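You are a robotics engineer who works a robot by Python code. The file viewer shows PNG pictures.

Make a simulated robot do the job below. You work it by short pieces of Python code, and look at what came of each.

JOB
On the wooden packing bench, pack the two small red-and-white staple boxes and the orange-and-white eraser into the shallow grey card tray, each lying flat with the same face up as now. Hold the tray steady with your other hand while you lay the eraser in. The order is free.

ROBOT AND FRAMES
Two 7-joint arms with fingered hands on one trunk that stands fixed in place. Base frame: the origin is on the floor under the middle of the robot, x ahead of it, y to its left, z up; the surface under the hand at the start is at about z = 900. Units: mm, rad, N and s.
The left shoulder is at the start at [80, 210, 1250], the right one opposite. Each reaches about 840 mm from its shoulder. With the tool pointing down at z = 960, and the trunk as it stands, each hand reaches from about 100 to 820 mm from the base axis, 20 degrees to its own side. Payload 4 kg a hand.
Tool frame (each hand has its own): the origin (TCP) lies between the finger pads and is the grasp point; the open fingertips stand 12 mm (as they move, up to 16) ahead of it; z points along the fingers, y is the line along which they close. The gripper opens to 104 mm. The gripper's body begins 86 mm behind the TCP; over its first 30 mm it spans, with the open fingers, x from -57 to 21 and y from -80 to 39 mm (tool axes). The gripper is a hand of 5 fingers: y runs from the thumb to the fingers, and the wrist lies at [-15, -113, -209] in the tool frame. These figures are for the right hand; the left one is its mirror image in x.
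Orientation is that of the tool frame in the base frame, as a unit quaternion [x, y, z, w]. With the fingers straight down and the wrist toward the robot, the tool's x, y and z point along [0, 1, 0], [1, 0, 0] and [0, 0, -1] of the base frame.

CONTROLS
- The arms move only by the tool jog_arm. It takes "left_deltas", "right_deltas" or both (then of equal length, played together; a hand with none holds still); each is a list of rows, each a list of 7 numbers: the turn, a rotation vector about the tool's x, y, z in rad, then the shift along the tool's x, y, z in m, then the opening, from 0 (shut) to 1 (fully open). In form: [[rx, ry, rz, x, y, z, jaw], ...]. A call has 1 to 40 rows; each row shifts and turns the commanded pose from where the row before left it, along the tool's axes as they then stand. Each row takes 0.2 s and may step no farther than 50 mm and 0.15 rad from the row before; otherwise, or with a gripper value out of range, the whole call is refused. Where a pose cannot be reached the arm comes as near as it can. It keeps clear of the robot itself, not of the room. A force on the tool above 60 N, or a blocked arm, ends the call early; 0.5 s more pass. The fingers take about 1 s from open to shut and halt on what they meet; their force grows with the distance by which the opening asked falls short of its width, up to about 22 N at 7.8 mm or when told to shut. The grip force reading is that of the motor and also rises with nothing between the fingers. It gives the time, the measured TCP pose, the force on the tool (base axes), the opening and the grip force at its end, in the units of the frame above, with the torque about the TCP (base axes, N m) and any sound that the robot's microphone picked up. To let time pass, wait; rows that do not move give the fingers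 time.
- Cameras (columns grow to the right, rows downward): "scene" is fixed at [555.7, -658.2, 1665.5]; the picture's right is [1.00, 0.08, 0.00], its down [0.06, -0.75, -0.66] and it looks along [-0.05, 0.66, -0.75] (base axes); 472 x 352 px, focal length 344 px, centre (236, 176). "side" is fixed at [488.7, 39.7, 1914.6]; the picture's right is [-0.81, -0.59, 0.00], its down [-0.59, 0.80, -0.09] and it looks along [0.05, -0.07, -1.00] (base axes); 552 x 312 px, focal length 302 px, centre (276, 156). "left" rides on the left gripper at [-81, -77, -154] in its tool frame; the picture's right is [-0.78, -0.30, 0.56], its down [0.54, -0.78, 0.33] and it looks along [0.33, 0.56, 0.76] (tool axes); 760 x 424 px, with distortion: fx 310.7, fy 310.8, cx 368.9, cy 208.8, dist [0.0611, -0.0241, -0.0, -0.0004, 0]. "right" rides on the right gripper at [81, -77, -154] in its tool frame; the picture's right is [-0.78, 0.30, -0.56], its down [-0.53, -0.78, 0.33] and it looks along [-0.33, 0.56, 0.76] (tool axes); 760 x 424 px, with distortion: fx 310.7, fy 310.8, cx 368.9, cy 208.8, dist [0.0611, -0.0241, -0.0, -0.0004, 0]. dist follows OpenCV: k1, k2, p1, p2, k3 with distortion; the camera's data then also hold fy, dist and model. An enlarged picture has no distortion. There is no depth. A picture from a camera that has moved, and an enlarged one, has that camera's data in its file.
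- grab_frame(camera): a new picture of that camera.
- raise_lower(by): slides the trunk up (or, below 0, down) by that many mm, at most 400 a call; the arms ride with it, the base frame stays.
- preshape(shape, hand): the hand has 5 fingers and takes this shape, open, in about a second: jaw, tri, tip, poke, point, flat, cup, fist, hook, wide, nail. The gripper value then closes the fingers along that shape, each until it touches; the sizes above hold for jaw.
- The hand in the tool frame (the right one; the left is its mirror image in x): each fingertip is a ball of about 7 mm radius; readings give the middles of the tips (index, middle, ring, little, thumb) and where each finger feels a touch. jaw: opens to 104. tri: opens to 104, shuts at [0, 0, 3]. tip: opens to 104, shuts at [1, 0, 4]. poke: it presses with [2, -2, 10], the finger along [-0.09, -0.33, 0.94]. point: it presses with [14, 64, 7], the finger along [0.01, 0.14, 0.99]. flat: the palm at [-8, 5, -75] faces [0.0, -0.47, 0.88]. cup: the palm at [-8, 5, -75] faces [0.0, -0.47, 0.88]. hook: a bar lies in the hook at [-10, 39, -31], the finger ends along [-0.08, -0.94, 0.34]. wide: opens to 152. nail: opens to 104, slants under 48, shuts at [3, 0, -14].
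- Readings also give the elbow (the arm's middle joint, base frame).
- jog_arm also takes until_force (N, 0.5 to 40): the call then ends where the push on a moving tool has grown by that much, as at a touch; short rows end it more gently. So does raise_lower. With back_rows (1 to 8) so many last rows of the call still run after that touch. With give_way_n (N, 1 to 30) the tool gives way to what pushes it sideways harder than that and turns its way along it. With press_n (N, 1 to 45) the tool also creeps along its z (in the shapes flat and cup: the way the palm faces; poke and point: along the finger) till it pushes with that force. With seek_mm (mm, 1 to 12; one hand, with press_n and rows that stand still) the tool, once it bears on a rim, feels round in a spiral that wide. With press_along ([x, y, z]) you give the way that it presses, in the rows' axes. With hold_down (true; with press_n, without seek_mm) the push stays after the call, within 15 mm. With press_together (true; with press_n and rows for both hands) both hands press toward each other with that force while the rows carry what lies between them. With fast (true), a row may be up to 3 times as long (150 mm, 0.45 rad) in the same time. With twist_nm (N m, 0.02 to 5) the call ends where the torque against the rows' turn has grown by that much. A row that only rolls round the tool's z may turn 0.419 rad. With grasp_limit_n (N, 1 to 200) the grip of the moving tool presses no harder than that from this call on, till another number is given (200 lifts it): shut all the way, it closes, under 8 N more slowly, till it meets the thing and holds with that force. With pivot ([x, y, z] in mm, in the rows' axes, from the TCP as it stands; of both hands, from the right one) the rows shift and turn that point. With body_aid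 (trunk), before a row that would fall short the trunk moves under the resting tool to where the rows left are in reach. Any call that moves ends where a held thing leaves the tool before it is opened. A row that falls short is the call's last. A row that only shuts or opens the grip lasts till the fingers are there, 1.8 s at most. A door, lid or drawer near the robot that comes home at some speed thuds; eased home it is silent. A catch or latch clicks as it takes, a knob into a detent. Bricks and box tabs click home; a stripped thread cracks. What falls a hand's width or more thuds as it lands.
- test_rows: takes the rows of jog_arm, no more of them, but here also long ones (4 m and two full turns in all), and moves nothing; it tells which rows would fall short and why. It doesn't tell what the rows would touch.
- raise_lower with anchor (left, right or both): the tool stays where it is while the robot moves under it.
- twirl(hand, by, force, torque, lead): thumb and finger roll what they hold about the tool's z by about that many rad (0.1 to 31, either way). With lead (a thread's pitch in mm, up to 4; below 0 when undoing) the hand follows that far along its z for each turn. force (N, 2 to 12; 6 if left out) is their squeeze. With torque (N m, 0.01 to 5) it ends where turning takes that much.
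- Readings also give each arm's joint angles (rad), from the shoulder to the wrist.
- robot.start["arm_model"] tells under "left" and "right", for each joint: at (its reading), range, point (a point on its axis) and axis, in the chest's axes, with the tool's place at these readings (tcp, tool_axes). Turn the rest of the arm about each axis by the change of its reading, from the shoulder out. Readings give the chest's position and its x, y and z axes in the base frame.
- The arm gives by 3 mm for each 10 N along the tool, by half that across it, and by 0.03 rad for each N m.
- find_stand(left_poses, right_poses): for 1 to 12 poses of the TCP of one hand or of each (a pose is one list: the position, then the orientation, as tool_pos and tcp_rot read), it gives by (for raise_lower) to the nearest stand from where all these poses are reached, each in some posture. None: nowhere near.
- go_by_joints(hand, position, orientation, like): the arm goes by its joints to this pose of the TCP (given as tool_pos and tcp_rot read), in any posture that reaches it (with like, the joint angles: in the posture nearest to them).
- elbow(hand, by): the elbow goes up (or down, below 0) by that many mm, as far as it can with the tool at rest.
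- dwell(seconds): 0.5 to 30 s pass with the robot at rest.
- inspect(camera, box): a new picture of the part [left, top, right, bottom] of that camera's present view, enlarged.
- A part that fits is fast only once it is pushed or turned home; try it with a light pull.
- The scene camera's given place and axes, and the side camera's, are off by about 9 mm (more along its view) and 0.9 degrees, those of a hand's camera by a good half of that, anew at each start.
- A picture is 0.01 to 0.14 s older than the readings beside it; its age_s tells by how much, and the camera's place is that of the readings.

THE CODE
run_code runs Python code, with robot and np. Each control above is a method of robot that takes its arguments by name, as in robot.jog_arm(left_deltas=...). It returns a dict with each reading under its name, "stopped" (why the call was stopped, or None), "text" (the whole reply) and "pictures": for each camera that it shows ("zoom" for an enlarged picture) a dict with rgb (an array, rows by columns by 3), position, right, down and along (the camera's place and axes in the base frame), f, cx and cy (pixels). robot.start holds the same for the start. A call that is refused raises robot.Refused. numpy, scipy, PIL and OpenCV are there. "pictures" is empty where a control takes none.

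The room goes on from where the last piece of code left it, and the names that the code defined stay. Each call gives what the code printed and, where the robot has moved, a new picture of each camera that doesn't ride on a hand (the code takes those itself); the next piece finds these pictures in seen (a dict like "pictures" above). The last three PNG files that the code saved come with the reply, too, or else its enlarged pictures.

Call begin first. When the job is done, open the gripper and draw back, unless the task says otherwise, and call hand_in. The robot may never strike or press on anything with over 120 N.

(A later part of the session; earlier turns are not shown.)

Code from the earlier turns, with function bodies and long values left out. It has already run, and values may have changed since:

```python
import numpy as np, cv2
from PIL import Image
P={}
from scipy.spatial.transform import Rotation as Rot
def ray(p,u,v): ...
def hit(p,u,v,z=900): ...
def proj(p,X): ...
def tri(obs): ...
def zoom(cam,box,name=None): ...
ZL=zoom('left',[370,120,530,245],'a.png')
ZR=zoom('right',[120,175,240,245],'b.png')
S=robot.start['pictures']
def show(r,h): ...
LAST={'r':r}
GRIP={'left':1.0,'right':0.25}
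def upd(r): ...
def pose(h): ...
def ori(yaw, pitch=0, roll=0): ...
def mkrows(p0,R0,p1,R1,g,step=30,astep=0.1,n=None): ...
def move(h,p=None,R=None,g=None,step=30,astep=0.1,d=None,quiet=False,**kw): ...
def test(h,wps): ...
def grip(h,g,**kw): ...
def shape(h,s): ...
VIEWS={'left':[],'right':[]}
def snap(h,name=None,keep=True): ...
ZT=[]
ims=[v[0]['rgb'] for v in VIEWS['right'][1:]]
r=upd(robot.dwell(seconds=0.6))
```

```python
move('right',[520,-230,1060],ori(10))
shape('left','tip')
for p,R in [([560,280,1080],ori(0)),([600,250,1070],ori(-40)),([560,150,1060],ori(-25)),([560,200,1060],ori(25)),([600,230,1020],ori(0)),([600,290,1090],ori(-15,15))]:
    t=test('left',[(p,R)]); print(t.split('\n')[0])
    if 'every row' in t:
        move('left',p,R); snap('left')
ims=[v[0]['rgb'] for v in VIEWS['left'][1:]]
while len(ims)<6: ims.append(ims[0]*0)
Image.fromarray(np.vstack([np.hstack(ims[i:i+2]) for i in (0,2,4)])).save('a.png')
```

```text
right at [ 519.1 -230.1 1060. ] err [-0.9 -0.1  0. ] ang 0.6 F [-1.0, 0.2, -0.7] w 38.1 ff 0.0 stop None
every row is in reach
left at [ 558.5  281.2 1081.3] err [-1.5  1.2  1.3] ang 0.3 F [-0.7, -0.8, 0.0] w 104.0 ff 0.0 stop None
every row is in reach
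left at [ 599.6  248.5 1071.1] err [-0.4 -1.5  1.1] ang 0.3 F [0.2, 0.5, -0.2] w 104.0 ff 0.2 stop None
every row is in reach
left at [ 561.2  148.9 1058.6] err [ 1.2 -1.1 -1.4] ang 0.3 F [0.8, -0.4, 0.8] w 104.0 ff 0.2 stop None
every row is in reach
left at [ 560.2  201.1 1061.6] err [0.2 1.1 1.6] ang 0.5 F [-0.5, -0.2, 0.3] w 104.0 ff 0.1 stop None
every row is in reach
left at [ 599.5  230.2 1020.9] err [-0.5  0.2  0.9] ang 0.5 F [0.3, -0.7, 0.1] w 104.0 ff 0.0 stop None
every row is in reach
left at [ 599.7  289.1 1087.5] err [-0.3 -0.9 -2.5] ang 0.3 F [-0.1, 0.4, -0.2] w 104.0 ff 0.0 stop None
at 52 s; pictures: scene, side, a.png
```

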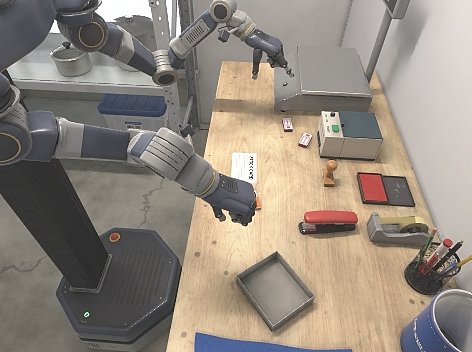

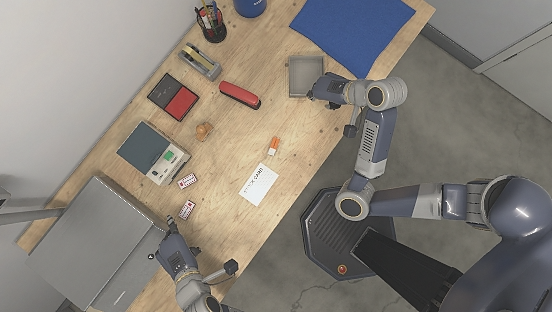

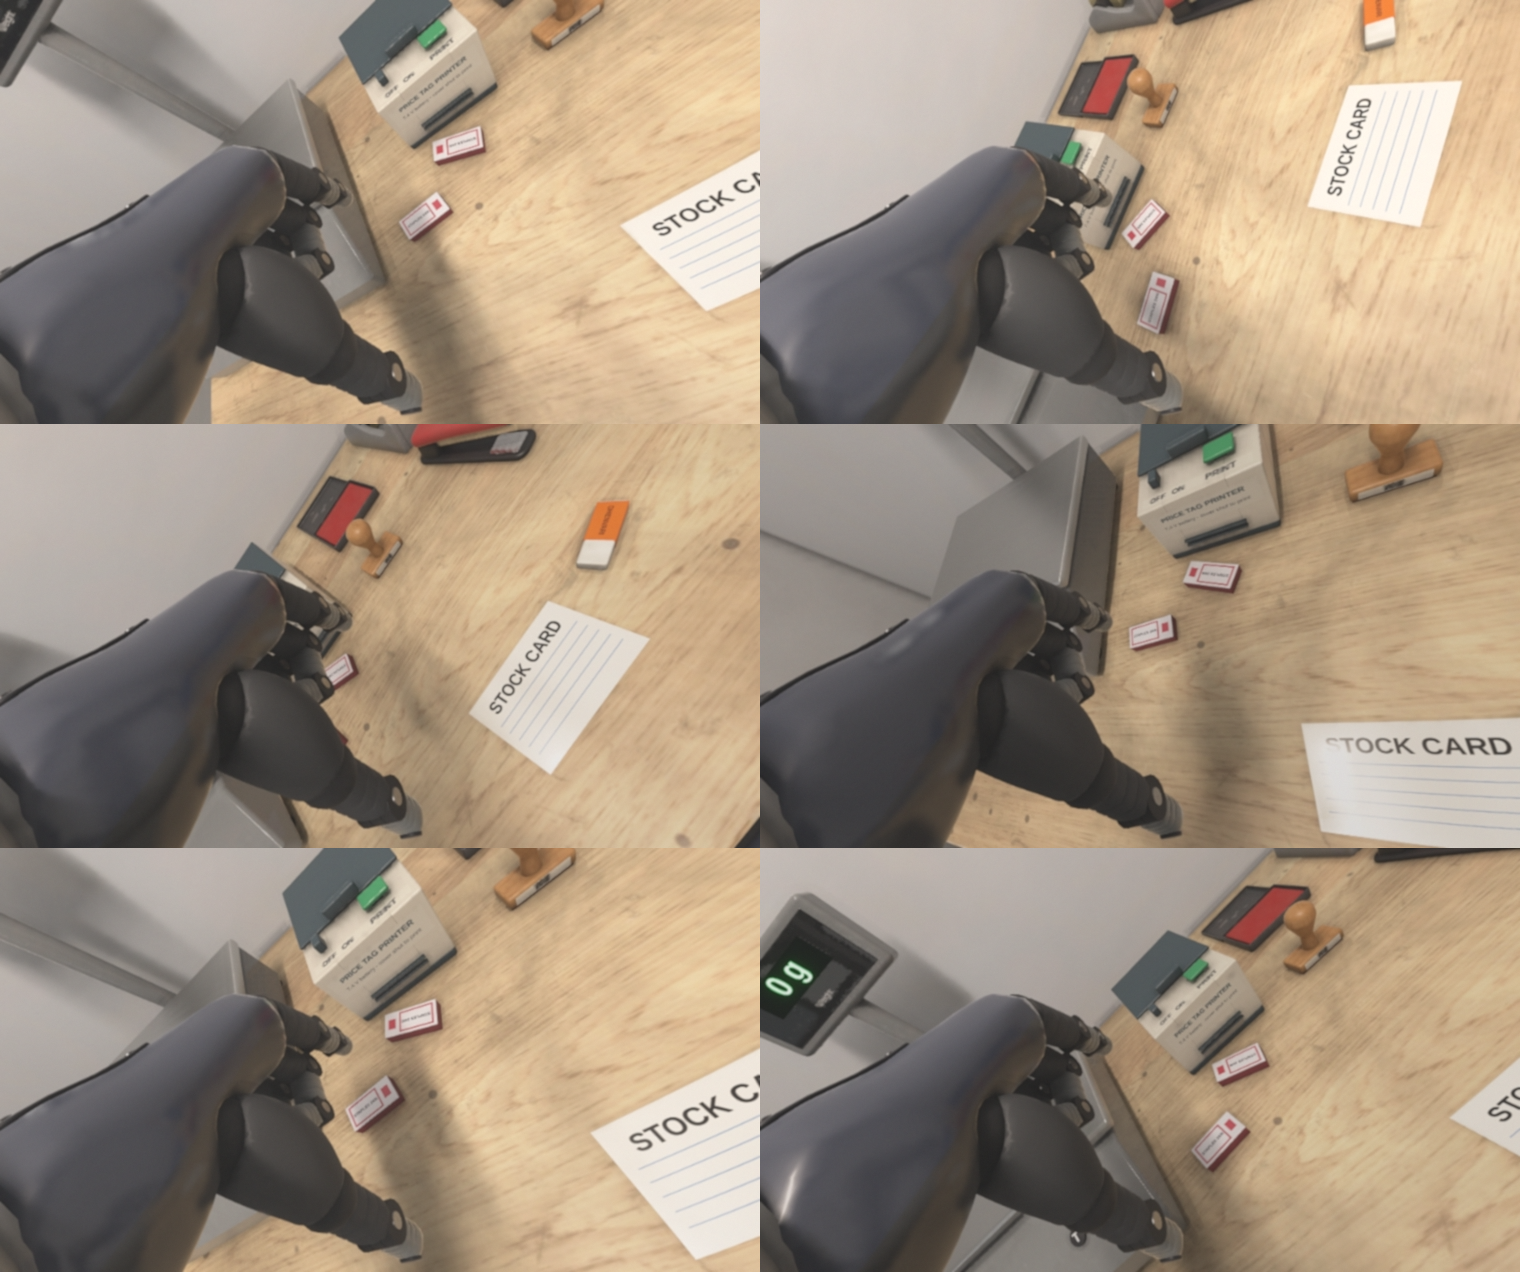

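```python
from scipy.optimize import least_squares
ZTAB=899.5
CAL={k:np.zeros(6) for k in ['left','right','scene','side']}
def corr(p,c):
    if isinstance(c,str): c=CAL[c]
    M=np.array([p['right'],p['down'],p['along']],float).T
    U,_,Vt=np.linalg.svd(M); M=U@Vt
    M2=M@Rot.from_rotvec(c[:3]).as_matrix()
    q=dict(p); q['right'],q['down'],q['along']=M2.T; q['position']=np.array(p['position'])+M@c[3:]
    return q
def projN(p,X):
    X=np.asarray(X,float)-p['position']
    c=X@np.array([p['right'],p['down'],p['along']]).T
    x=c[...,0]/c[...,2];y=c[...,1]/c[...,2]
    if p.get('dist') is not None:
        k1,k2,p1,p2,k3=p['dist'];r2=x*x+y*y;s=1+k1*r2+k2*r2*r2
        x,y=x*s+2*p1*x*y+p2*(r2+2*x*x),y*s+p1*(r2+2*y*y)+2*p2*x*y
        bad=(r2>2.2)
    else: bad=np.zeros(x.shape,bool)
    bad|=c[...,2]<=0
    u=p['cx']+p['f']*x;v=p['cy']+p.get('fy',p['f'])*y
    return np.stack([np.where(bad,-1e4,u),np.where(bad,-1e4,v)],-1)
def normN(p,uv):
    uv=np.asarray(uv,float).reshape(-1,2)
    K=np.array([[p['f'],0,p['cx']],[0,p.get('fy',p['f']),p['cy']],[0,0,1]])
    return cv2.undistortPoints(uv[:,None],K,np.array(p['dist']) if p.get('dist') is not None else None)[:,0]
def hitn(p,xy,z):
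    d=p['along']+xy[:,:1]*p['right']+xy[:,1:]*p['down']
    return p['position']+d*((z-p['position'][2])/d[:,2])[:,None]
def hitN(p,uv,z): return hitn(p,normN(p,uv),z)
def ortho(p,x0,x1,y0,y1,z=ZTAB,s=1.0):
    # picture: up=+x, left=+y
    xs=np.arange(x1,x0,-1/s);ys=np.arange(y1,y0,-1/s)
    X=np.stack(list(np.meshgrid(xs,ys,indexing='ij'))+[np.full((len(xs),len(ys)),z)],-1)
    uv=projN(p,X).astype(np.float32)-0.5
    return cv2.remap(p['rgb'],uv[...,0],uv[...,1],cv2.INTER_CUBIC),X,uv+0.5
allv=[('left',v[0]) for v in VIEWS['left']]+[('right',v[0]) for v in VIEWS['right']]
def prep(cam,p):
    im,X,uv=ortho(corr(p,cam),400,860,-480,400)
    f=im.astype(float)
    wood=(f[...,0]>110)&(f[...,0]-f[...,2]>25)&(f[...,0]-f[...,1]<55)&(f[...,1]-f[...,2]>10)&(f[...,0]-f[...,2]<105)
    wood=cv2.morphologyEx(wood.astype(np.uint8),cv2.MORPH_CLOSE,np.ones((5,5)))
    g=np.log(f.mean(2)+1).astype(np.float32)
    hp=cv2.GaussianBlur(g,(0,0),1.0)-cv2.GaussianBlur(g,(0,0),5)
    return hp,cv2.erode(wood,np.ones((9,9))),X,uv
def matchall(allv,Rr=14):
    pr=[prep(*v) for v in allv]; Mx=[]; W=20
    for i in range(len(pr)):
      for j in range(i+1,len(pr)):
        a,ma,X,uva=pr[i];b,mb,_,uvb=pr[j]; A=[];B=[]
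        for r0 in range(W+Rr,a.shape[0]-W-Rr-1,25):
          for c0 in range(W+Rr,a.shape[1]-W-Rr-1,25):
            if not(ma[r0-W:r0+W+1,c0-W:c0+W+1].all() and mb[r0-W:r0+W+1,c0-W:c0+W+1].all()): continue
            res=cv2.matchTemplate(b[r0-W-Rr:r0+W+Rr+1,c0-W-Rr:c0+W+Rr+1],a[r0-W:r0+W+1,c0-W:c0+W+1],cv2.TM_CCOEFF_NORMED)
            k=np.unravel_index(res.argmax(),res.shape)
            if res[k]<0.7 or min(k)==0 or max(k)==2*Rr: continue
            dr=k[0]-Rr+0.5*(res[k[0]-1,k[1]]-res[k[0]+1,k[1]])/(res[k[0]-1,k[1]]-2*res[k]+res[k[0]+1,k[1]])
            dc=k[1]-Rr+0.5*(res[k[0],k[1]-1]-res[k[0],k[1]+1])/(res[k[0],k[1]-1]-2*res[k]+res[k[0],k[1]+1])
            A.append(X[r0,c0]);B.append(X[r0,c0]-[dr,dc,0])
        if len(A)>=3:
            pa=corr(allv[i][1],allv[i][0]);pb=corr(allv[j][1],allv[j][0])
            Mx.append((i,j,normN(pa,projN(pa,A)),normN(pb,projN(pb,B))))
    return Mx
Mx=matchall(allv)
print(len(Mx),sum(len(m[2]) for m in Mx))
def resid(x,raw=False):
    c={'left':x[:6],'right':x[6:12]}; e=x[12:].reshape(-1,6)
    ps=[corr(p,c[k]+e[n]) for n,(k,p) in enumerate(allv)]
    out=[((hitn(ps[i],a,ZTAB)-hitn(ps[j],b,ZTAB))[:,:2]).ravel() for i,j,a,b in Mx]
    if raw: return np.concatenate(out)
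    return np.concatenate(out+[x[:12]/np.array(([0.008]*3+[4]*3)*2),(e/np.array([0.001]*3+[0.3]*3)).ravel()])
x0=np.zeros(12+6*len(allv))
print('before',np.sqrt((resid(x0,True)**2).mean()))
sol=least_squares(resid,x0,loss='soft_l1',x_scale=np.array(([0.01]*3+[4]*3)*(2+len(allv))))
print('after',np.sqrt((resid(sol.x,True)**2).mean()))
xx=sol.x.copy();xx[12:]=0;print('mount only',np.sqrt((resid(xx,True)**2).mean()))
CAL['left']=sol.x[:6];CAL['right']=sol.x[6:12]
for k in('left','right'):print(k,np.degrees(CAL[k][:3]).round(2).tolist(),CAL[k][3:])
```

```text
57 3268
before 4.960903491057626
after 0.3777465376565695
mount only 1.0556794872828803
left [0.16, -0.09, 0.26] [ 2.1 -1.6 11.7]
right [-0.32, -0.01, -0.4] [2.5 1.9 8.5]
at 52 s; pictures: none, as the robot has not moved
```

```python
zl=corr(ZL,'left');zr=corr(ZR,'right')
def rect(pts):
    pts=np.array(pts);c=pts.mean(0);e1=(pts[1]-pts[0]+pts[2]-pts[3])/2;e2=(pts[3]-pts[0]+pts[2]-pts[1])/2
    print('  c',c,'L %.1f @%.1f  W %.1f @%.1f'%(np.linalg.norm(e1),np.degrees(np.arctan2(e1[1],e1[0])),np.linalg.norm(e2),np.degrees(np.arctan2(e2[1],e2[0]))))
def height(p,top,bot,z0=ZTAB):
    B=hit(p,*bot,z0); hs=np.arange(0,120,0.2)
    e=[np.linalg.norm(proj(p,B+[0,0,h])-top) for h in hs]; return round(hs[np.argmin(e)],1),round(min(e),1)
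print(height(zl,(340,162),(351,173)),height(zl,(472,123),(480,137)),height(zl,(382,292),(393,303)),height(zl,(273,378),(285,385)))
print(height(zr,(545,320),(536,338)),height(zr,(312,260),(307,283)))
rect([hit(zl,u,v,ZTAB+15) for u,v in [(335,107),(464,68),(472,123),(340,162)]])
rect([hit(zl,u,v,ZTAB+15) for u,v in [(242,329),(347,247),(382,292),(273,378)]])
rect([hit(zr,u,v,ZTAB+11) for u,v in [(208,117),(582,216),(545,320),(162,226)]])
print('printer',[hit(zl,u,v,ZTAB) for u,v in [(280,125),(457,2)]])
Image.fromarray(ZT[0]['rgb']).save('a.png')
ims=[]
for i in (1,2,3):
    ims.append(ortho(corr(VIEWS['right'][i][0],'right'),510,730,-430,-200,ZTAB+28,2.2)[0])
Image.fromarray(np.hstack(ims)).save('b.png')
ZP=zoom('left',[330,70,530,330],'c.png')
```

```text
(np.float64(12.0), np.float64(0.8)) (np.float64(12.4), np.float64(0.8)) (np.float64(13.2), np.float64(0.5)) (np.float64(11.6), np.float64(0.5))
(np.float64(11.6), np.float64(2.0)) (np.float64(13.6), np.float64(1.1))
  c [721.4 202.5 914.5] L 57.0 @-112.6  W 27.6 @158.1
  c [664.7 276.4 914.5] L 57.0 @-83.7  W 27.6 @-173.4
  c [565.8 -60.6 910.5] L 61.0 @-73.0  W 21.3 @-164.6
printer [array([767.5, 250.7, 899.5]), array([765.5, 156.2, 899.5])]
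at 52 s; pictures: a.png, b.png, c.png
```

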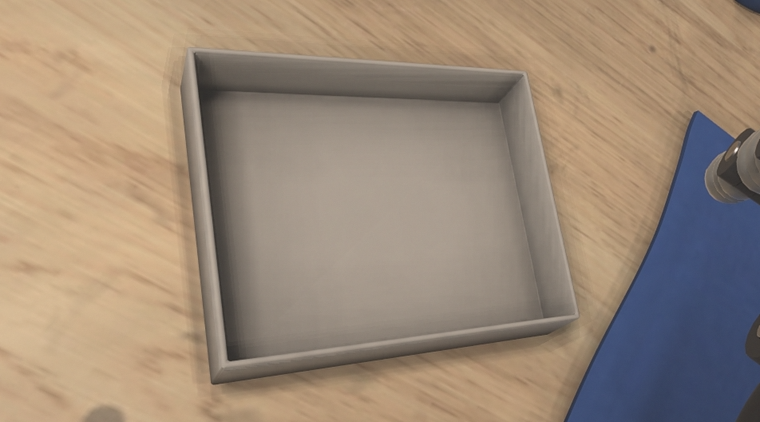

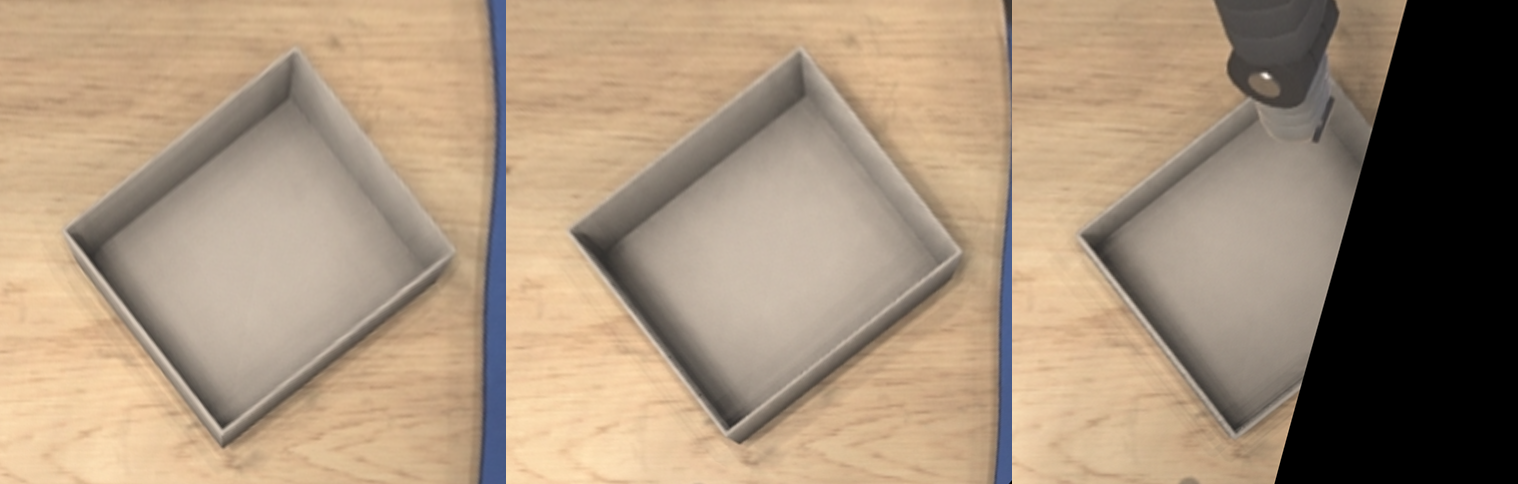

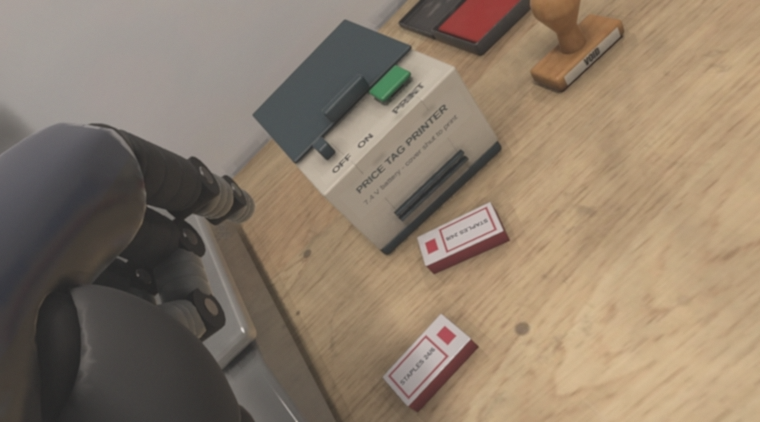

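```python
zt=corr(ZT[0],'right');zp=corr(ZP,'left')
print('tray h',height(zt,(219,366),(212,383)),height(zt,(577,316),(555,335)))
for h in (26,28,30):
    rect([hit(zt,u,v,ZTAB+h) for u,v in [(188,48),(527,72),(578,317),(219,367)]])
print('inner');rect([hit(zt,u,v,ZTAB+28) for u,v in [(193,52),(523,75),(572,315),(227,361)]])
print('floor', [hit(zt,u,v,ZTAB+2) for u,v in [(500,103),(212,91)]],'top',[hit(zt,u,v,ZTAB+28) for u,v in [(523,75),(193,52)]])
print('printer h',height(zp,(325,195),(386,254)),height(zp,(453,67),(502,150)),hit(zp,386,254,ZTAB),hit(zp,502,150,ZTAB))
print('box h',height(zp,(427,265),(436,274)),height(zp,(501,231),(509,239)),height(zp,(407,404),(417,411)),height(zp,(468,338),(478,347)))
rect([hit(zp,u,v,ZTAB+13) for u,v in [(417,238),(490,202),(501,231),(427,265)]])
rect([hit(zp,u,v,ZTAB+13) for u,v in [(383,376),(441,314),(468,338),(407,404)]])
# scale
v1=corr(VIEWS['left'][1][0],'left');v4=corr(VIEWS['left'][4][0],'left');v0=corr(VIEWS['left'][0][0],'left')
print('scale far top corner',tri([(v1,291,79),(v4,323,13),(v0,315,98)]))
print('scale near corner',tri([(v1,387,281),(v4,343,249),(v0,398,266)]))
print('slot',tri([(v1,424,127),(v4,427,118),(zp,399,217)]))
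```

```text
tray h (np.float64(28.2), np.float64(3.1)) (np.float64(25.0), np.float64(6.9))
  c [ 621.7 -317.3  925.5] L 136.9 @-51.9  W 118.9 @-142.5
  c [ 620.7 -317.2  927.5] L 136.0 @-51.9  W 118.1 @-142.5
  c [ 619.7 -317.1  929.5] L 135.1 @-51.9  W 117.4 @-142.5
inner
  c [ 620.5 -317.1  927.5] L 131.5 @-52.1  W 115.1 @-142.3
floor [array([ 704.7, -334.1,  901.5]), array([ 628.8, -237.7,  901.5])] top [array([ 706.6, -333.9,  927.5]), array([ 625.3, -229.8,  927.5])]
printer h (np.float64(87.0), np.float64(0.2)) (np.float64(91.6), np.float64(1.2)) [768.6 251.9 899.5] [765.6 131.  899.5]
box h (np.float64(14.2), np.float64(0.3)) (np.float64(12.2), np.float64(1.9)) (np.float64(13.8), np.float64(0.3)) (np.float64(15.2), np.float64(0.5))
  c [723.1 204.2 912.5] L 56.7 @-112.3  W 27.2 @157.6
  c [666.6 278.4 912.5] L 56.8 @-83.7  W 26.3 @-174.4
scale far top corner (array([ 920.3,  338. , 1006. ]), [np.float64(0.7747455312479813), np.float64(0.27037126011001184), np.float64(0.6788049927522742)])
scale near corner (array([626.4, 356.7, 897.6]), [np.float64(0.41968914164258236), np.float64(0.32271745242134825), np.float64(0.3296837571243906)])
slot (array([762.1, 223.4, 928.2]), [np.float64(1.8247046484179184), np.float64(0.9214621359582539), np.float64(1.6550929748109084)])
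at 52 s; pictures: none, as the robot has not moved
```

```python
for nm,R in [('roll+',ori(0,0,50)),('roll-',ori(0,0,-50)),('pitch',ori(-80,50))]:
    print(nm,R.as_matrix().round(2)[:,2].tolist(),test('right',[([530,-330,1150],R)]).split('\n')[0])
```

```text
roll+ [0.0, 0.77, -0.64] every row is in reach
roll- [0.0, -0.77, -0.64] every row is in reach
pitch [0.13, -0.75, -0.64] every row is in reach
at 52 s; pictures: scene, side
```

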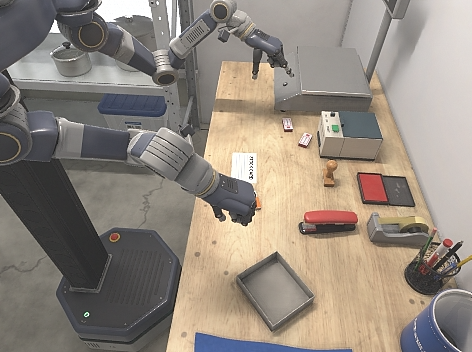

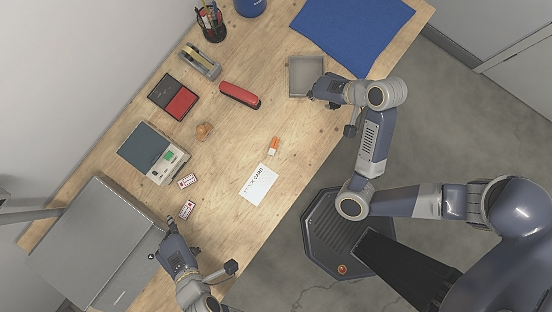

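```python
move('right',[530,-300,1150],ori(0))
move('right',[530,-380,1150],ori(0,0,-60))
def handview(h,cam,ax,c0,half=55):
    p,R=pose(h)
    u,v=proj(S[cam],p+R.apply([0,0,-25]))
    z=zoom(cam,[u-half,v-half*0.75,u+half,v+half*0.75])
    # resample on a tool plane
    s=3
    a=np.arange(-80,80,1/s);zz=np.arange(-90,25,1/s)
    A,Zg=np.meshgrid(a,zz)
    T=np.stack([np.full_like(A,c0),A,Zg],-1) if ax=='y' else np.stack([A,np.full_like(A,c0),Zg],-1)
    X=T@R.as_matrix().T+p
    uv=projN(corr(z,cam),X).astype(np.float32)-0.5
    im=cv2.remap(z['rgb'],uv[...,0],uv[...,1],cv2.INTER_CUBIC)
    im=(255*(im/255.)**0.7).astype(np.uint8)
    for k in range(-80,81,10):
        cv2.line(im,((k+80)*s,0),((k+80)*s,8 if k else 20),(255,0,0),1)
    for k in range(-90,26,10):
        cv2.line(im,(0,(k+90)*s),(8 if k else 20,(k+90)*s),(255,0,0),1)
    for t in LAST['r'][h+'_fingertips']:
        cv2.circle(im,(int(((t[1] if ax=='y' else t[0])+80)*s),int((t[2]+90)*s)),3,(0,255,0),-1)
    return im
out=[]
for sh in ['tri','tip']:
    shape('right',sh);row=[]
    for g in (0.65,0.55,0.3):
        grip('right',g);row.append(handview('right','scene','y',0))
    out.append(np.hstack(row))
Image.fromarray(np.vstack(out)).save('a.png')
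```

```text
right at [ 532.2 -300.4 1149.2] err [ 2.2 -0.4 -0.8] ang 0.4 F [0.3, 0.1, 0.6] w 38.1 ff 0.0 stop None
right at [ 528.4 -379.2 1151.4] err [-1.6  0.8  1.4] ang 0.2 F [-0.8, -0.2, 0.2] w 38.1 ff 0.1 stop None
right pos [528.5, -379.0, 1151.0] rot [0.613, 0.613, -0.352, 0.354] F [0.2, 0.4, -0.7] w 68.6 ff 0.1 stop None
right pos [528.5, -379.0, 1151.0] rot [0.613, 0.613, -0.352, 0.354] F [-0.8, -0.8, 0.1] w 56.6 ff 0.0 stop None
right pos [528.5, -379.0, 1151.0] rot [0.613, 0.613, -0.352, 0.354] F [-0.5, 0.3, 0.3] w 30.3 ff 0.1 stop None
right pos [528.5, -379.0, 1151.0] rot [0.613, 0.613, -0.352, 0.354] F [0.7, -0.2, 0.3] w 65.7 ff 0.0 stop None
right pos [528.5, -379.0, 1151.0] rot [0.613, 0.613, -0.352, 0.354] F [-0.2, -0.1, 0.3] w 55.7 ff 0.1 stop None
right pos [528.5, -379.0, 1151.0] rot [0.613, 0.613, -0.352, 0.354] F [-0.5, 0.3, -0.6] w 27.7 ff 0.1 stop None
at 64 s; pictures: scene, side, a.png
```

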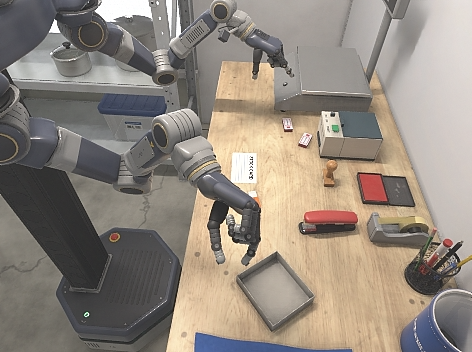

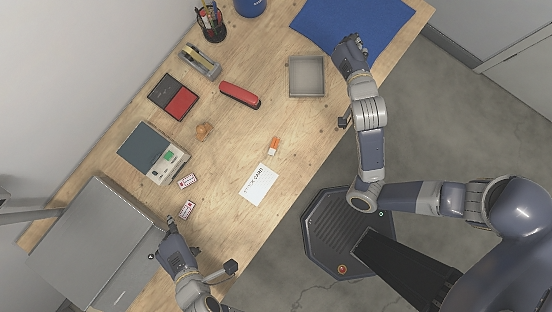

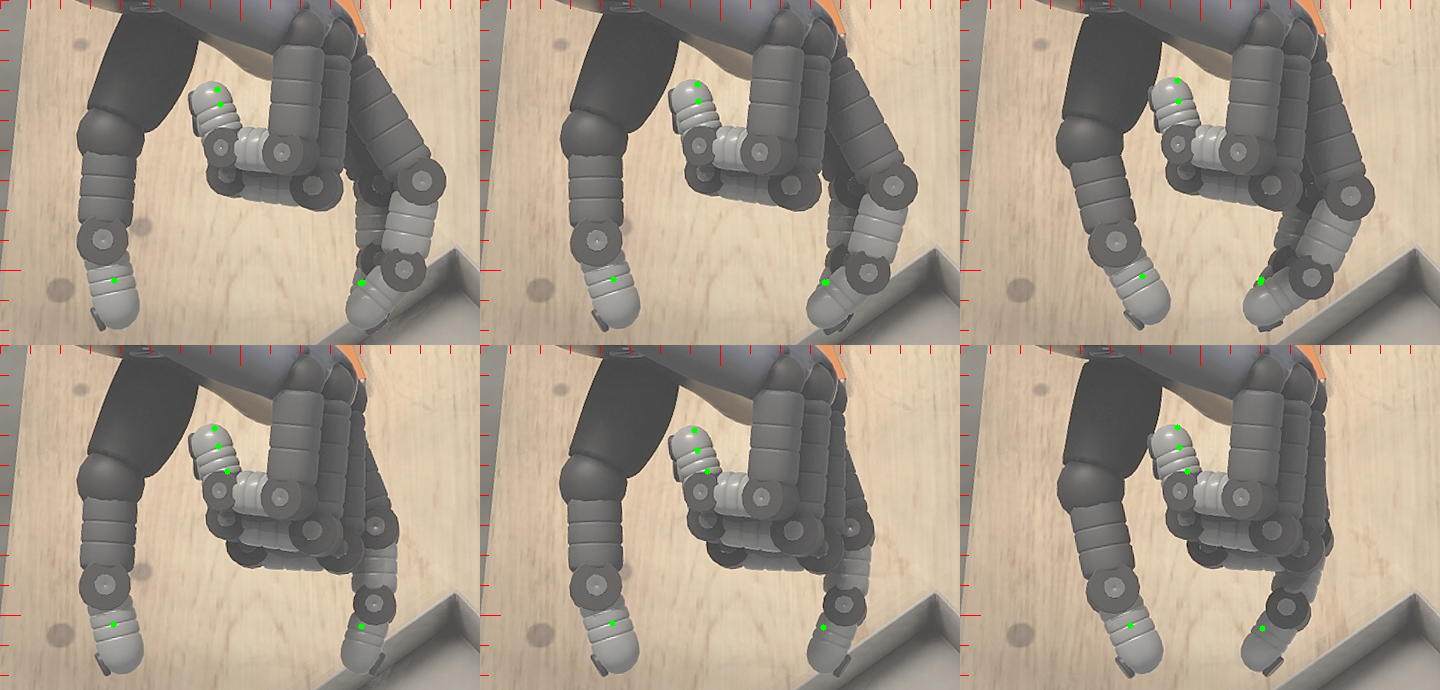

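```python
move('right',[530,-300,1120],ori(10))
TC=np.array([620.7,-317.2]);TA=-52.2
def tray(a,b,z):
    t=np.radians(TA);return np.array([TC[0]+a*np.cos(t)-b*np.sin(t),TC[1]+a*np.sin(t)+b*np.cos(t),z])
def PQ(p,R): return [float(x) for x in list(p)+list(R.as_quat())]
for b0 in (-20,0,20):
    print(b0,tray(-67,b0,925),robot.find_stand(left_poses=[PQ(tray(-67,b0,925),ori(TA)),PQ(tray(-67,b0,980),ori(TA))],right_poses=[PQ(tray(20,0,913),ori(TA+90))])['text'])
for roll in (0,-10,-15,15):
    print(roll,ori(67.6,0,roll).as_matrix()[:,2].round(2).tolist(),robot.find_stand(left_poses=[PQ([722.7,203.7,912],ori(67.6,0,roll)),PQ([722.7,203.7,1000],ori(67.6,0,roll))])['text'])
print(robot.find_stand(right_poses=[PQ(tray(0,34,913),ori(TA)),PQ(tray(0,-34,913),ori(TA))])['text'])
v0=corr(VIEWS['left'][0][0],'left')
print('edge',hit(corr(VIEWS['right'][0][0],'right'),100,395,ZTAB),hit(corr(VIEWS['right'][0][0],'right'),5,363,ZTAB))
```

```text
right at [ 531.8 -299.5 1119.6] err [ 1.8  0.5 -0.4] ang 0.5 F [1.1, -0.5, 0.4] w 31.2 ff 0.2 stop None
-20 [ 563.8 -276.5  925. ] by: None
0 [ 579.6 -264.3  925. ] by: None
20 [ 595.4 -252.   925. ] by: None
0 [0.0, 0.0, -1.0] by: None
-10 [0.16, -0.07, -0.98] by: -100.0
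-15 [0.24, -0.1, -0.97] by: -100.0
15 [-0.24, 0.1, -0.97] by: None
by: -100.0
edge [ 401.1 -101.2  899.5] [401.7 -31.4 899.5]
at 67 s; pictures: scene, side
```

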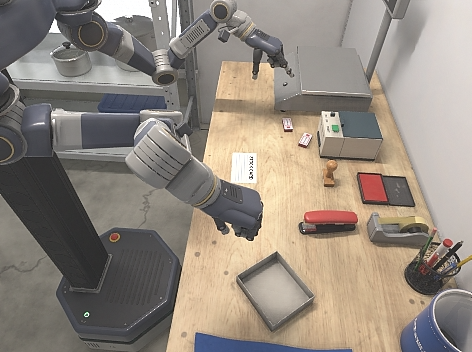

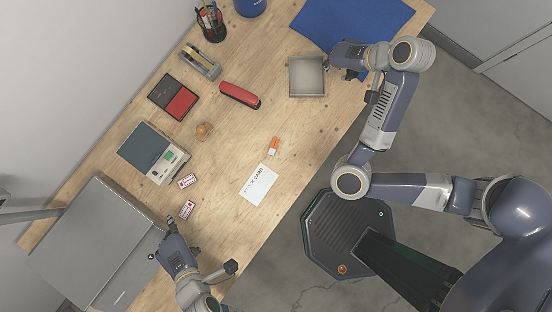

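```python
for b0 in (-30,0,30):
  for pitch in (0,5,10,15,25):
    print(b0,pitch,robot.find_stand(left_poses=[PQ(tray(-67,b0,925),ori(TA,pitch))])['text'],robot.find_stand(left_poses=[PQ(tray(-67,b0,925),ori(TA,pitch)),PQ(tray(-67,b0,975),ori(TA,pitch))])['text'])
print('right',robot.find_stand(right_poses=[PQ(tray(20,0,913),ori(TA+90))])['text'])
print('right',robot.find_stand(right_poses=[PQ(tray(20,0,913),ori(TA+90,0,10))])['text'])
for b in (-34,0,34): print('right',b,robot.find_stand(right_poses=[PQ(tray(0,b,913),ori(TA))])['text'])
```

```text
-30 0 by: None by: None
-30 5 by: -200.0 by: None
-30 10 by: -200.0 by: -200.0
-30 15 by: -200.0 by: -200.0
-30 25 by: -200.0 by: -200.0
0 0 by: None by: None
0 5 by: -100.0 by: -100.0
0 10 by: -100.0 by: -100.0
0 15 by: -100.0 by: -100.0
0 25 by: -200.0 by: -100.0
30 0 by: None by: None
30 5 by: -100.0 by: -100.0
30 10 by: -100.0 by: -100.0
30 15 by: -100.0 by: -100.0
30 25 by: -200.0 by: -100.0
right by: -100.0
right by: -100.0
right -34 by: 0.0
right 0 by: 0.0
right 34 by: -100.0
at 67 s; pictures: scene, side
```

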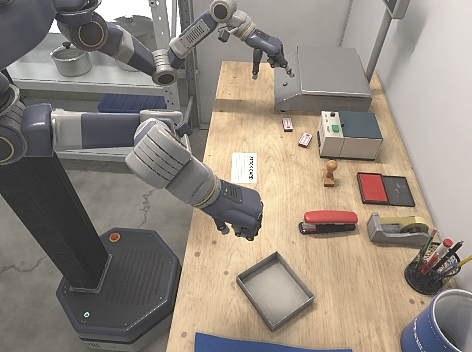

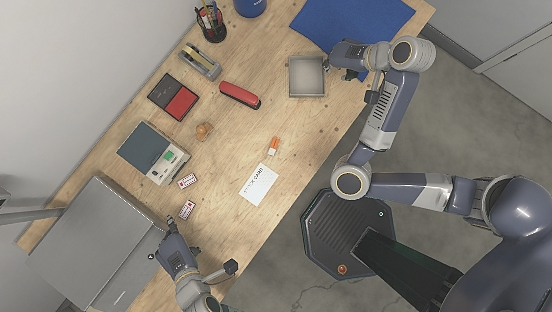

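```python
move('left',[540,200,1160],ori(-15))
move('right',[560,-200,1140],ori(17))
r=upd(robot.raise_lower(by=-100)); show(r,'left');show(r,'right');print(r['chest position'],r['left_elbow'],r['right_elbow'])
shape('right','tri'); grip('right',0.42)
print(test('right',[([565.8,-60.6,1000],ori(17)),([565.8,-60.6,912],ori(17))]))
move('right',[565.8,-60.6,1000],ori(17))
r=move('right',[565.8,-60.6,960],ori(17))
print(r['right_elbow'],r['right_fingertips'])
snap('right','a.png')
ZE=zoom('right',[240,200,460,380],'b.png')
```

```text
left at [ 539.1  200.2 1161.4] err [-0.9  0.2  1.4] ang 0.3 F [-0.4, 0.7, 0.5] w 104.0 ff 0.0 stop None
right at [ 559.  -199.2 1140.8] err [-1.   0.8  0.8] ang 0.2 F [0.4, -0.4, 0.9] w 31.2 ff 0.1 stop None
left pos [539.7, 199.9, 1060.3] rot [0.793, 0.609, -0.003, 0.0] F [0.1, 0.0, 0.2] w 104.0 ff 0.0 stop None
right pos [559.5, -200.1, 1041.1] rot [0.594, 0.804, 0.002, 0.0] F [0.3, 1.2, 0.5] w 31.2 ff 0.0 stop None
[3.1, 1.6, 1151.8] [303.8, 369.5, 1031.2] [315.9, -31.8, 1088.6]
right pos [559.0, -200.7, 1039.0] rot [0.594, 0.804, 0.002, 0.0] F [0.9, 0.3, 0.5] w 41.3 ff 0.0 stop None
every row is in reach
right fingertips at the last pose, as now bent (base frame): [[591.0, -43.0, 909.0], [596.0, -60.0, 909.0], [566.0, -86.0, 968.0], [569.0, -97.0, 974.0], [538.0, -68.0, 910.0]]
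right at [ 566.3  -59.3 1001.6] err [0.5 1.3 1.6] ang 0.1 F [-0.5, 0.3, 0.2] w 42.9 ff 0.0 stop None
right at [564.7 -62.  959. ] err [-1.1 -1.4 -1. ] ang 0.1 F [-0.2, -0.6, -0.3] w 42.7 ff 0.0 stop None
[227.3, 23.7, 1029.0] [[9.2, 28.9, 4.9], [-9.1, 28.9, 3.8], [-24.7, -7.2, -54.8], [-36.2, -7.8, -61.5], [-0.3, -28.5, 3.1]]
at 76 s; pictures: scene, side, a.png, b.png
```

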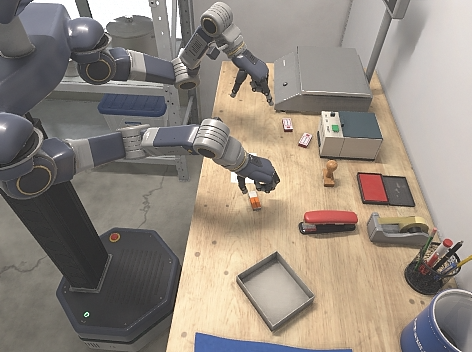

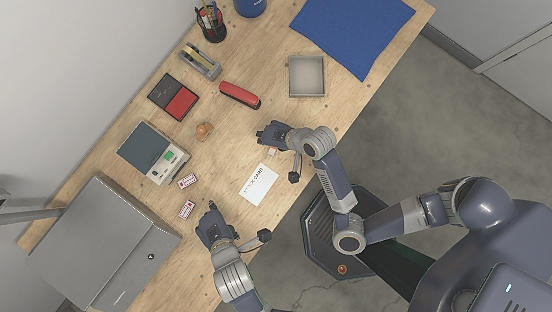

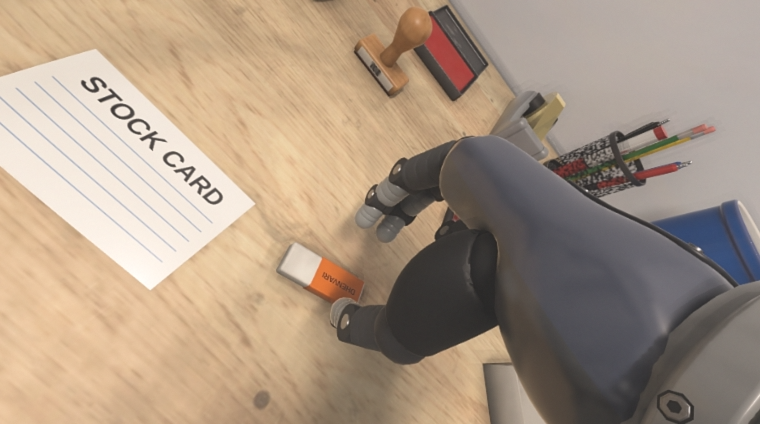

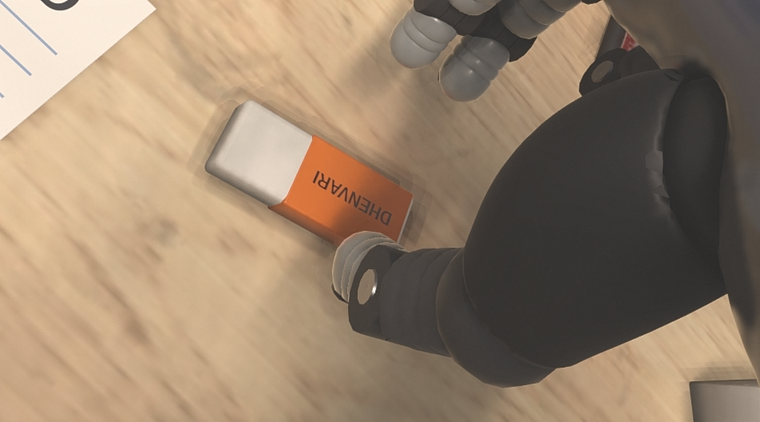

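```python
def boxpts(c,ang,L,W,z):
    t=np.radians(ang);e=np.array([np.cos(t),np.sin(t)]);n=np.array([-e[1],e[0]])
    return np.array([list(np.array(c[:2])+sx*L/2*e+sy*W/2*n)+[z] for sx,sy in [(1,1),(1,-1),(-1,-1),(-1,1)]])
def overlay(p,cam,polys=(),h=None,name='a.png'):
    q=corr(p,cam);im=p['rgb'].copy()
    for P_ in polys:
        cv2.polylines(im,[np.round((projN(q,P_)-0.5)*16).astype(np.int32)],True,(0,255,0),1,cv2.LINE_AA,4)
    if h:
        pp,R=pose(h)
        for t in LAST['r'][h+'_fingertips']:
            u,v=projN(q,pp+R.apply(t)); cv2.circle(im,(int(u),int(v)),3,(0,0,255),-1)
    if name: Image.fromarray(im).save(name)
    return im
overlay(ZE,'right',[boxpts((565.8,-60.6),-73,61,21.5,ZTAB+12)],'right')
AM=robot.start['arm_model']
def fk(h,q,chest=None):
    m=AM[h];T=np.eye(4);pts=[]
    for i in range(7):
        a=np.array(m['axis'][i]);a=a/np.linalg.norm(a);p=np.array(m['point'][i])
        pts.append(T[:3,:3]@p+T[:3,3])
        R=Rot.from_rotvec(a*(q[i]-m['at'][i])).as_matrix();A=np.eye(4);A[:3,:3]=R;A[:3,3]=p-R@p;T=T@A
    c=np.array(LAST['r']['chest position'] if chest is None else chest);CA=np.array(LAST['r']['chest axes']).T
    return c+CA@(T[:3,:3]@m['tcp']+T[:3,3]),Rot.from_matrix(CA@T[:3,:3]@np.array(m['tool_axes']).T),np.array(pts)@CA.T+c
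print(fk('right',LAST['r']['right_joint angles'])[0],pose('right')[0],LAST['r']['right_joint angles'])
def iks(h,p,R,n=60,chest=None):
    rg=np.array(AM[h]['range']);out=[];rs=np.random.RandomState(0)
    for k in range(n):
        q0=rs.uniform(rg[:,0]*0.8+rg[:,1]*0.2,rg[:,0]*0.2+rg[:,1]*0.8)
        def f(q):
            a,b,_=fk(h,q,chest);return np.r_[(a-p)/200,(b.inv()*R).as_rotvec()]
        s=least_squares(f,q0,bounds=(rg[:,0],rg[:,1]),max_nfev=40)
        if s.cost<1e-6: out.append((fk(h,s.x,chest)[2][3],s.x))
    return sorted(out,key=lambda o:o[0][1])
for e,q in iks('right',tray(20,0,913),ori(TA+90),30): print(e,q.round(2).tolist())
print('left')
for e,q in iks('left',tray(-67,25,925),ori(TA,10),15): print(e,q.round(2).tolist())
```

```text
[561.  -63.  960.5] [564.7 -62.  959. ] [-0.937, 1.176, 1.07, 1.592, -0.717, -1.534, -0.651]
[ 258.3 -434.7 1063.3] [0.83, 1.3, -1.14, 0.94, -1.65, 1.22, 2.45]
[ 263.5 -419.3 1039.3] [0.79, 1.23, -0.96, 0.94, 1.33, -1.31, -0.7]
[ 274.9 -388.8 1009.6] [0.69, 1.13, -0.67, 0.94, 1.08, -1.43, -0.75]
[ 275.5 -387.2 1008.4] [0.69, 1.13, -0.65, 0.94, -2.07, 1.44, 2.39]
[ 287.3 -357.7  992.4] [0.59, 1.08, -0.4, 0.94, 0.87, -1.52, -0.81]
[ 293.8 -341.8  987.3] [0.53, 1.06, -0.27, 0.94, 0.77, -1.56, -0.85]
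[ 294.5 -340.2  986.9] [0.52, 1.06, -0.26, 0.94, 0.76, -1.56, -0.85]
[ 297.5 -333.   985.3] [0.5, 1.05, -0.2, 0.94, 0.71, -1.58, -0.87]
[ 301.8 -322.9  983.8] [0.46, 1.05, -0.11, 0.94, 0.65, -1.6, -0.89]
[ 308.3 -307.7  983.1] [0.4, 1.04, 0.01, 0.94, 0.55, -1.63, -0.94]
[ 309.4 -305.   983.1] [0.39, 1.04, 0.03, 0.94, 0.53, -1.63, -0.94]
[ 309.5 -304.8  983.1] [0.39, 1.04, 0.03, 0.94, 0.53, -1.63, -0.94]
[ 313.7 -295.3  983.8] [0.36, 1.05, 0.11, 0.94, 0.47, -1.65, -0.97]
[ 315.2 -291.7  984.2] [0.34, 1.05, 0.14, 0.94, 0.44, -1.65, -0.98]
[ 326.5 -266.4  990.2] [0.25, 1.07, 0.35, 0.94, 0.27, -1.68, -1.06]
[ 330.2 -258.3  993.3] [0.22, 1.08, 0.42, 0.94, 0.21, -1.69, -1.09]
[ 332.8 -252.6  995.9] [0.2, 1.09, 0.47, 0.94, 0.17, -1.69, -1.11]
[ 341.3 -234.3 1006.6] [0.14, 1.12, 0.63, 0.94, 0.03, -1.7, -1.17]
[ 344.8 -227.1 1011.9] [0.11, 1.14, 0.7, 0.94, -0.03, -1.7, -1.2]
[ 346.1 -224.4 1014.1] [0.1, 1.15, 0.72, 0.94, -0.05, -1.7, -1.21]
[ 361.2 -222.8 1253.1] [0.09, 1.87, 2.39, 0.94, 1.49, 1.15, 1.45]
[ 364.1 -188.7 1059. ] [-0.01, 1.29, 1.11, 0.94, 2.72, 1.66, 1.76]
[ 368.4 -181.3 1075.7] [-0.03, 1.34, 1.23, 0.94, -0.53, -1.63, -1.44]
[ 373.2 -173.8 1102.8] [-0.06, 1.42, 1.4, 0.94, -0.7, -1.58, -1.5]
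[ 376.6 -171.2 1140.4] [-0.06, 1.53, 1.62, 0.94, 2.22, 1.5, 1.56]
left
[ 249.9  -11.8 1041.5] [-0.87, 1.25, 0.73, 0.66, 2.84, 1.03, 2.59]
[ 279.8   30.8 1017.1] [-0.71, 1.17, 0.21, 0.66, 0.08, -1.05, -0.37]
[ 306.6   66.3 1017.1] [-0.58, 1.17, -0.21, 0.66, 0.37, -1.02, -0.23]
[ 314.2   76.  1020.3] [-0.54, 1.18, -0.33, 0.66, 0.46, -1.01, -0.19]
[ 314.6   76.5 1020.5] [-0.54, 1.18, -0.33, 0.66, 0.46, -1.01, -0.19]
[ 316.9   79.5 1021.8] [-0.53, 1.19, -0.37, 0.66, 0.49, -1.0, -0.18]
[ 323.4   87.6 1026. ] [-0.5, 1.2, -0.47, 0.66, -2.58, 0.98, 3.0]
[ 326.4   91.3 1028.4] [-0.48, 1.21, -0.52, 0.66, 0.59, -0.98, -0.13]
[ 328.2   93.5 1030. ] [-0.47, 1.21, -0.55, 0.66, 0.62, -0.97, -0.12]
[ 332.5   98.8 1034.1] [-0.45, 1.23, -0.62, 0.66, 0.67, -0.96, -0.1]
[ 339.   106.4 1041.4] [-0.43, 1.25, -0.73, 0.66, 0.75, -0.94, -0.07]
[ 355.1  124.6 1068.7] [-0.36, 1.33, -1.05, 0.66, 1.0, -0.86, 0.02]
at 76 s; pictures: a.png
```

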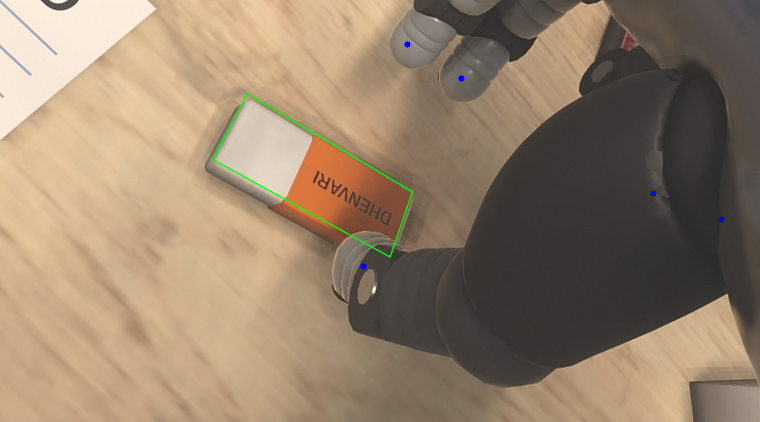

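```python
move('right',[565.5,-60.5,925],ori(17),step=15)
r=move('right',[565.5,-60.5,905],ori(17),step=2,until_force=1.5)
print(r.get('right_touch'),r['right_fingertips'])
ZE=zoom('right',[260,170,480,350])
overlay(ZE,'right',[boxpts((565.8,-60.6),-73,61,21.5,ZTAB+12)],'right');
```

```text
right at [565.8 -59.9 926.5] err [0.3 0.6 1.5] ang 0.1 F [-0.5, -0.6, -0.1] w 42.7 ff 0.1 stop None
right at [564.5 -59.8 913. ] err [-1.   0.7  8. ] ang 0.1 F [-0.3, -0.4, 0.3] w 43.0 ff 0.0 stop stopped in row 9 (right hand): the force on the tool changed by as much as was asked; the commanded pose now lies on the row's line, as far along as the tool got
None [[9.2, 28.9, 4.9], [-9.1, 28.9, 3.8], [-24.7, -7.2, -54.8], [-36.2, -7.8, -61.5], [0.1, -30.8, 2.5]]
at 80 s; pictures: scene, side, a.png
```

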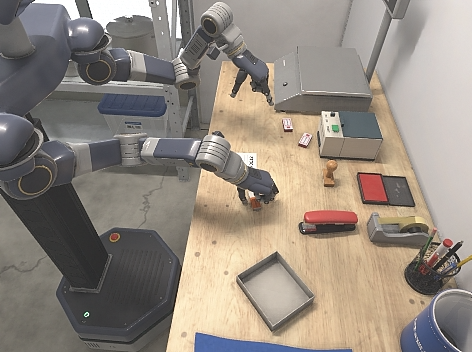

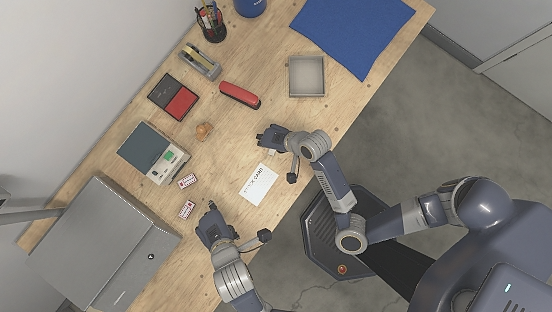

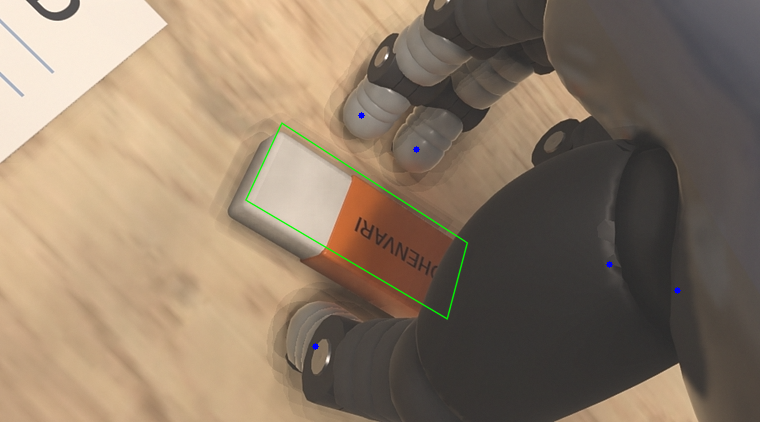

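```python
move('right',[565.0,-60.0,912.0],ori(17,1),step=2)
r=grip('right',0.0,grasp_limit_n=7)
print(r.get('right_touch'),r['right_fingertips'])
r=upd(robot.dwell(seconds=0.6));show(r,'right');print(r['right_mean force'],r.get('right_touch'),r['right_fingertips'])
ZE1=zoom('right',[260,170,480,350]);PE1=pose('right')
r=move('right',d=[0,0,30],step=6)
print(r.get('right_touch'),r['right_fingertips'])
ZE2=zoom('right',[260,170,480,350])
Image.fromarray(np.vstack([ZE1['rgb'],ZE2['rgb']])).save('a.png')
```

```text
right at [564.6 -60.  913.1] err [-0.4  0.   1.1] ang 0.2 F [0.3, -0.2, 1.1] w 43.0 ff 0.0 stop None
right pos [564.6, -60.0, 913.1] rot [0.594, 0.804, 0.005, 0.003] F [-0.7, -0.8, 1.6] w 16.3 ff 6.5 stop None
[[8.9, 8.2, 4.9], [-8.9, 6.7, 4.1], None, None, [0.9, -16.6, 5.9]] [[8.8, 12.9, 3.2], [-8.6, 11.8, 4.8], [-24.9, -6.9, -56.6], [-36.0, -7.8, -63.5], [0.0, -20.8, 2.8]]
right pos [564.5, -59.9, 913.3] rot [0.594, 0.804, 0.005, 0.003] F [-1.0, -0.1, 2.6] w 15.4 ff 6.7 stop None
[-0.58, -0.43, 2.39] [[9.4, 8.0, 2.3], [-7.6, 7.1, 4.4], None, None, [2.0, -15.3, 4.5]] [[8.1, 13.1, 2.9], [-8.3, 12.5, 4.5], [-24.9, -7.2, -60.8], [-35.6, -7.2, -67.3], [-0.1, -20.3, 3.3]]
right at [563.9 -60.3 942.2] err [-0.6 -0.4 -1.1] ang 0.3 F [-0.2, 0.5, -0.2] w 14.6 ff 7.4 stop None
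[[9.5, 7.7, 4.2], [-8.1, 6.9, 3.8], None, None, [0.1, -14.0, 3.0]] [[9.0, 12.5, 4.6], [-8.7, 12.2, 4.7], [-24.3, -5.3, -65.2], [-37.0, -5.3, -70.8], [-0.1, -20.3, 3.3]]
at 84 s; pictures: scene, side, a.png
```

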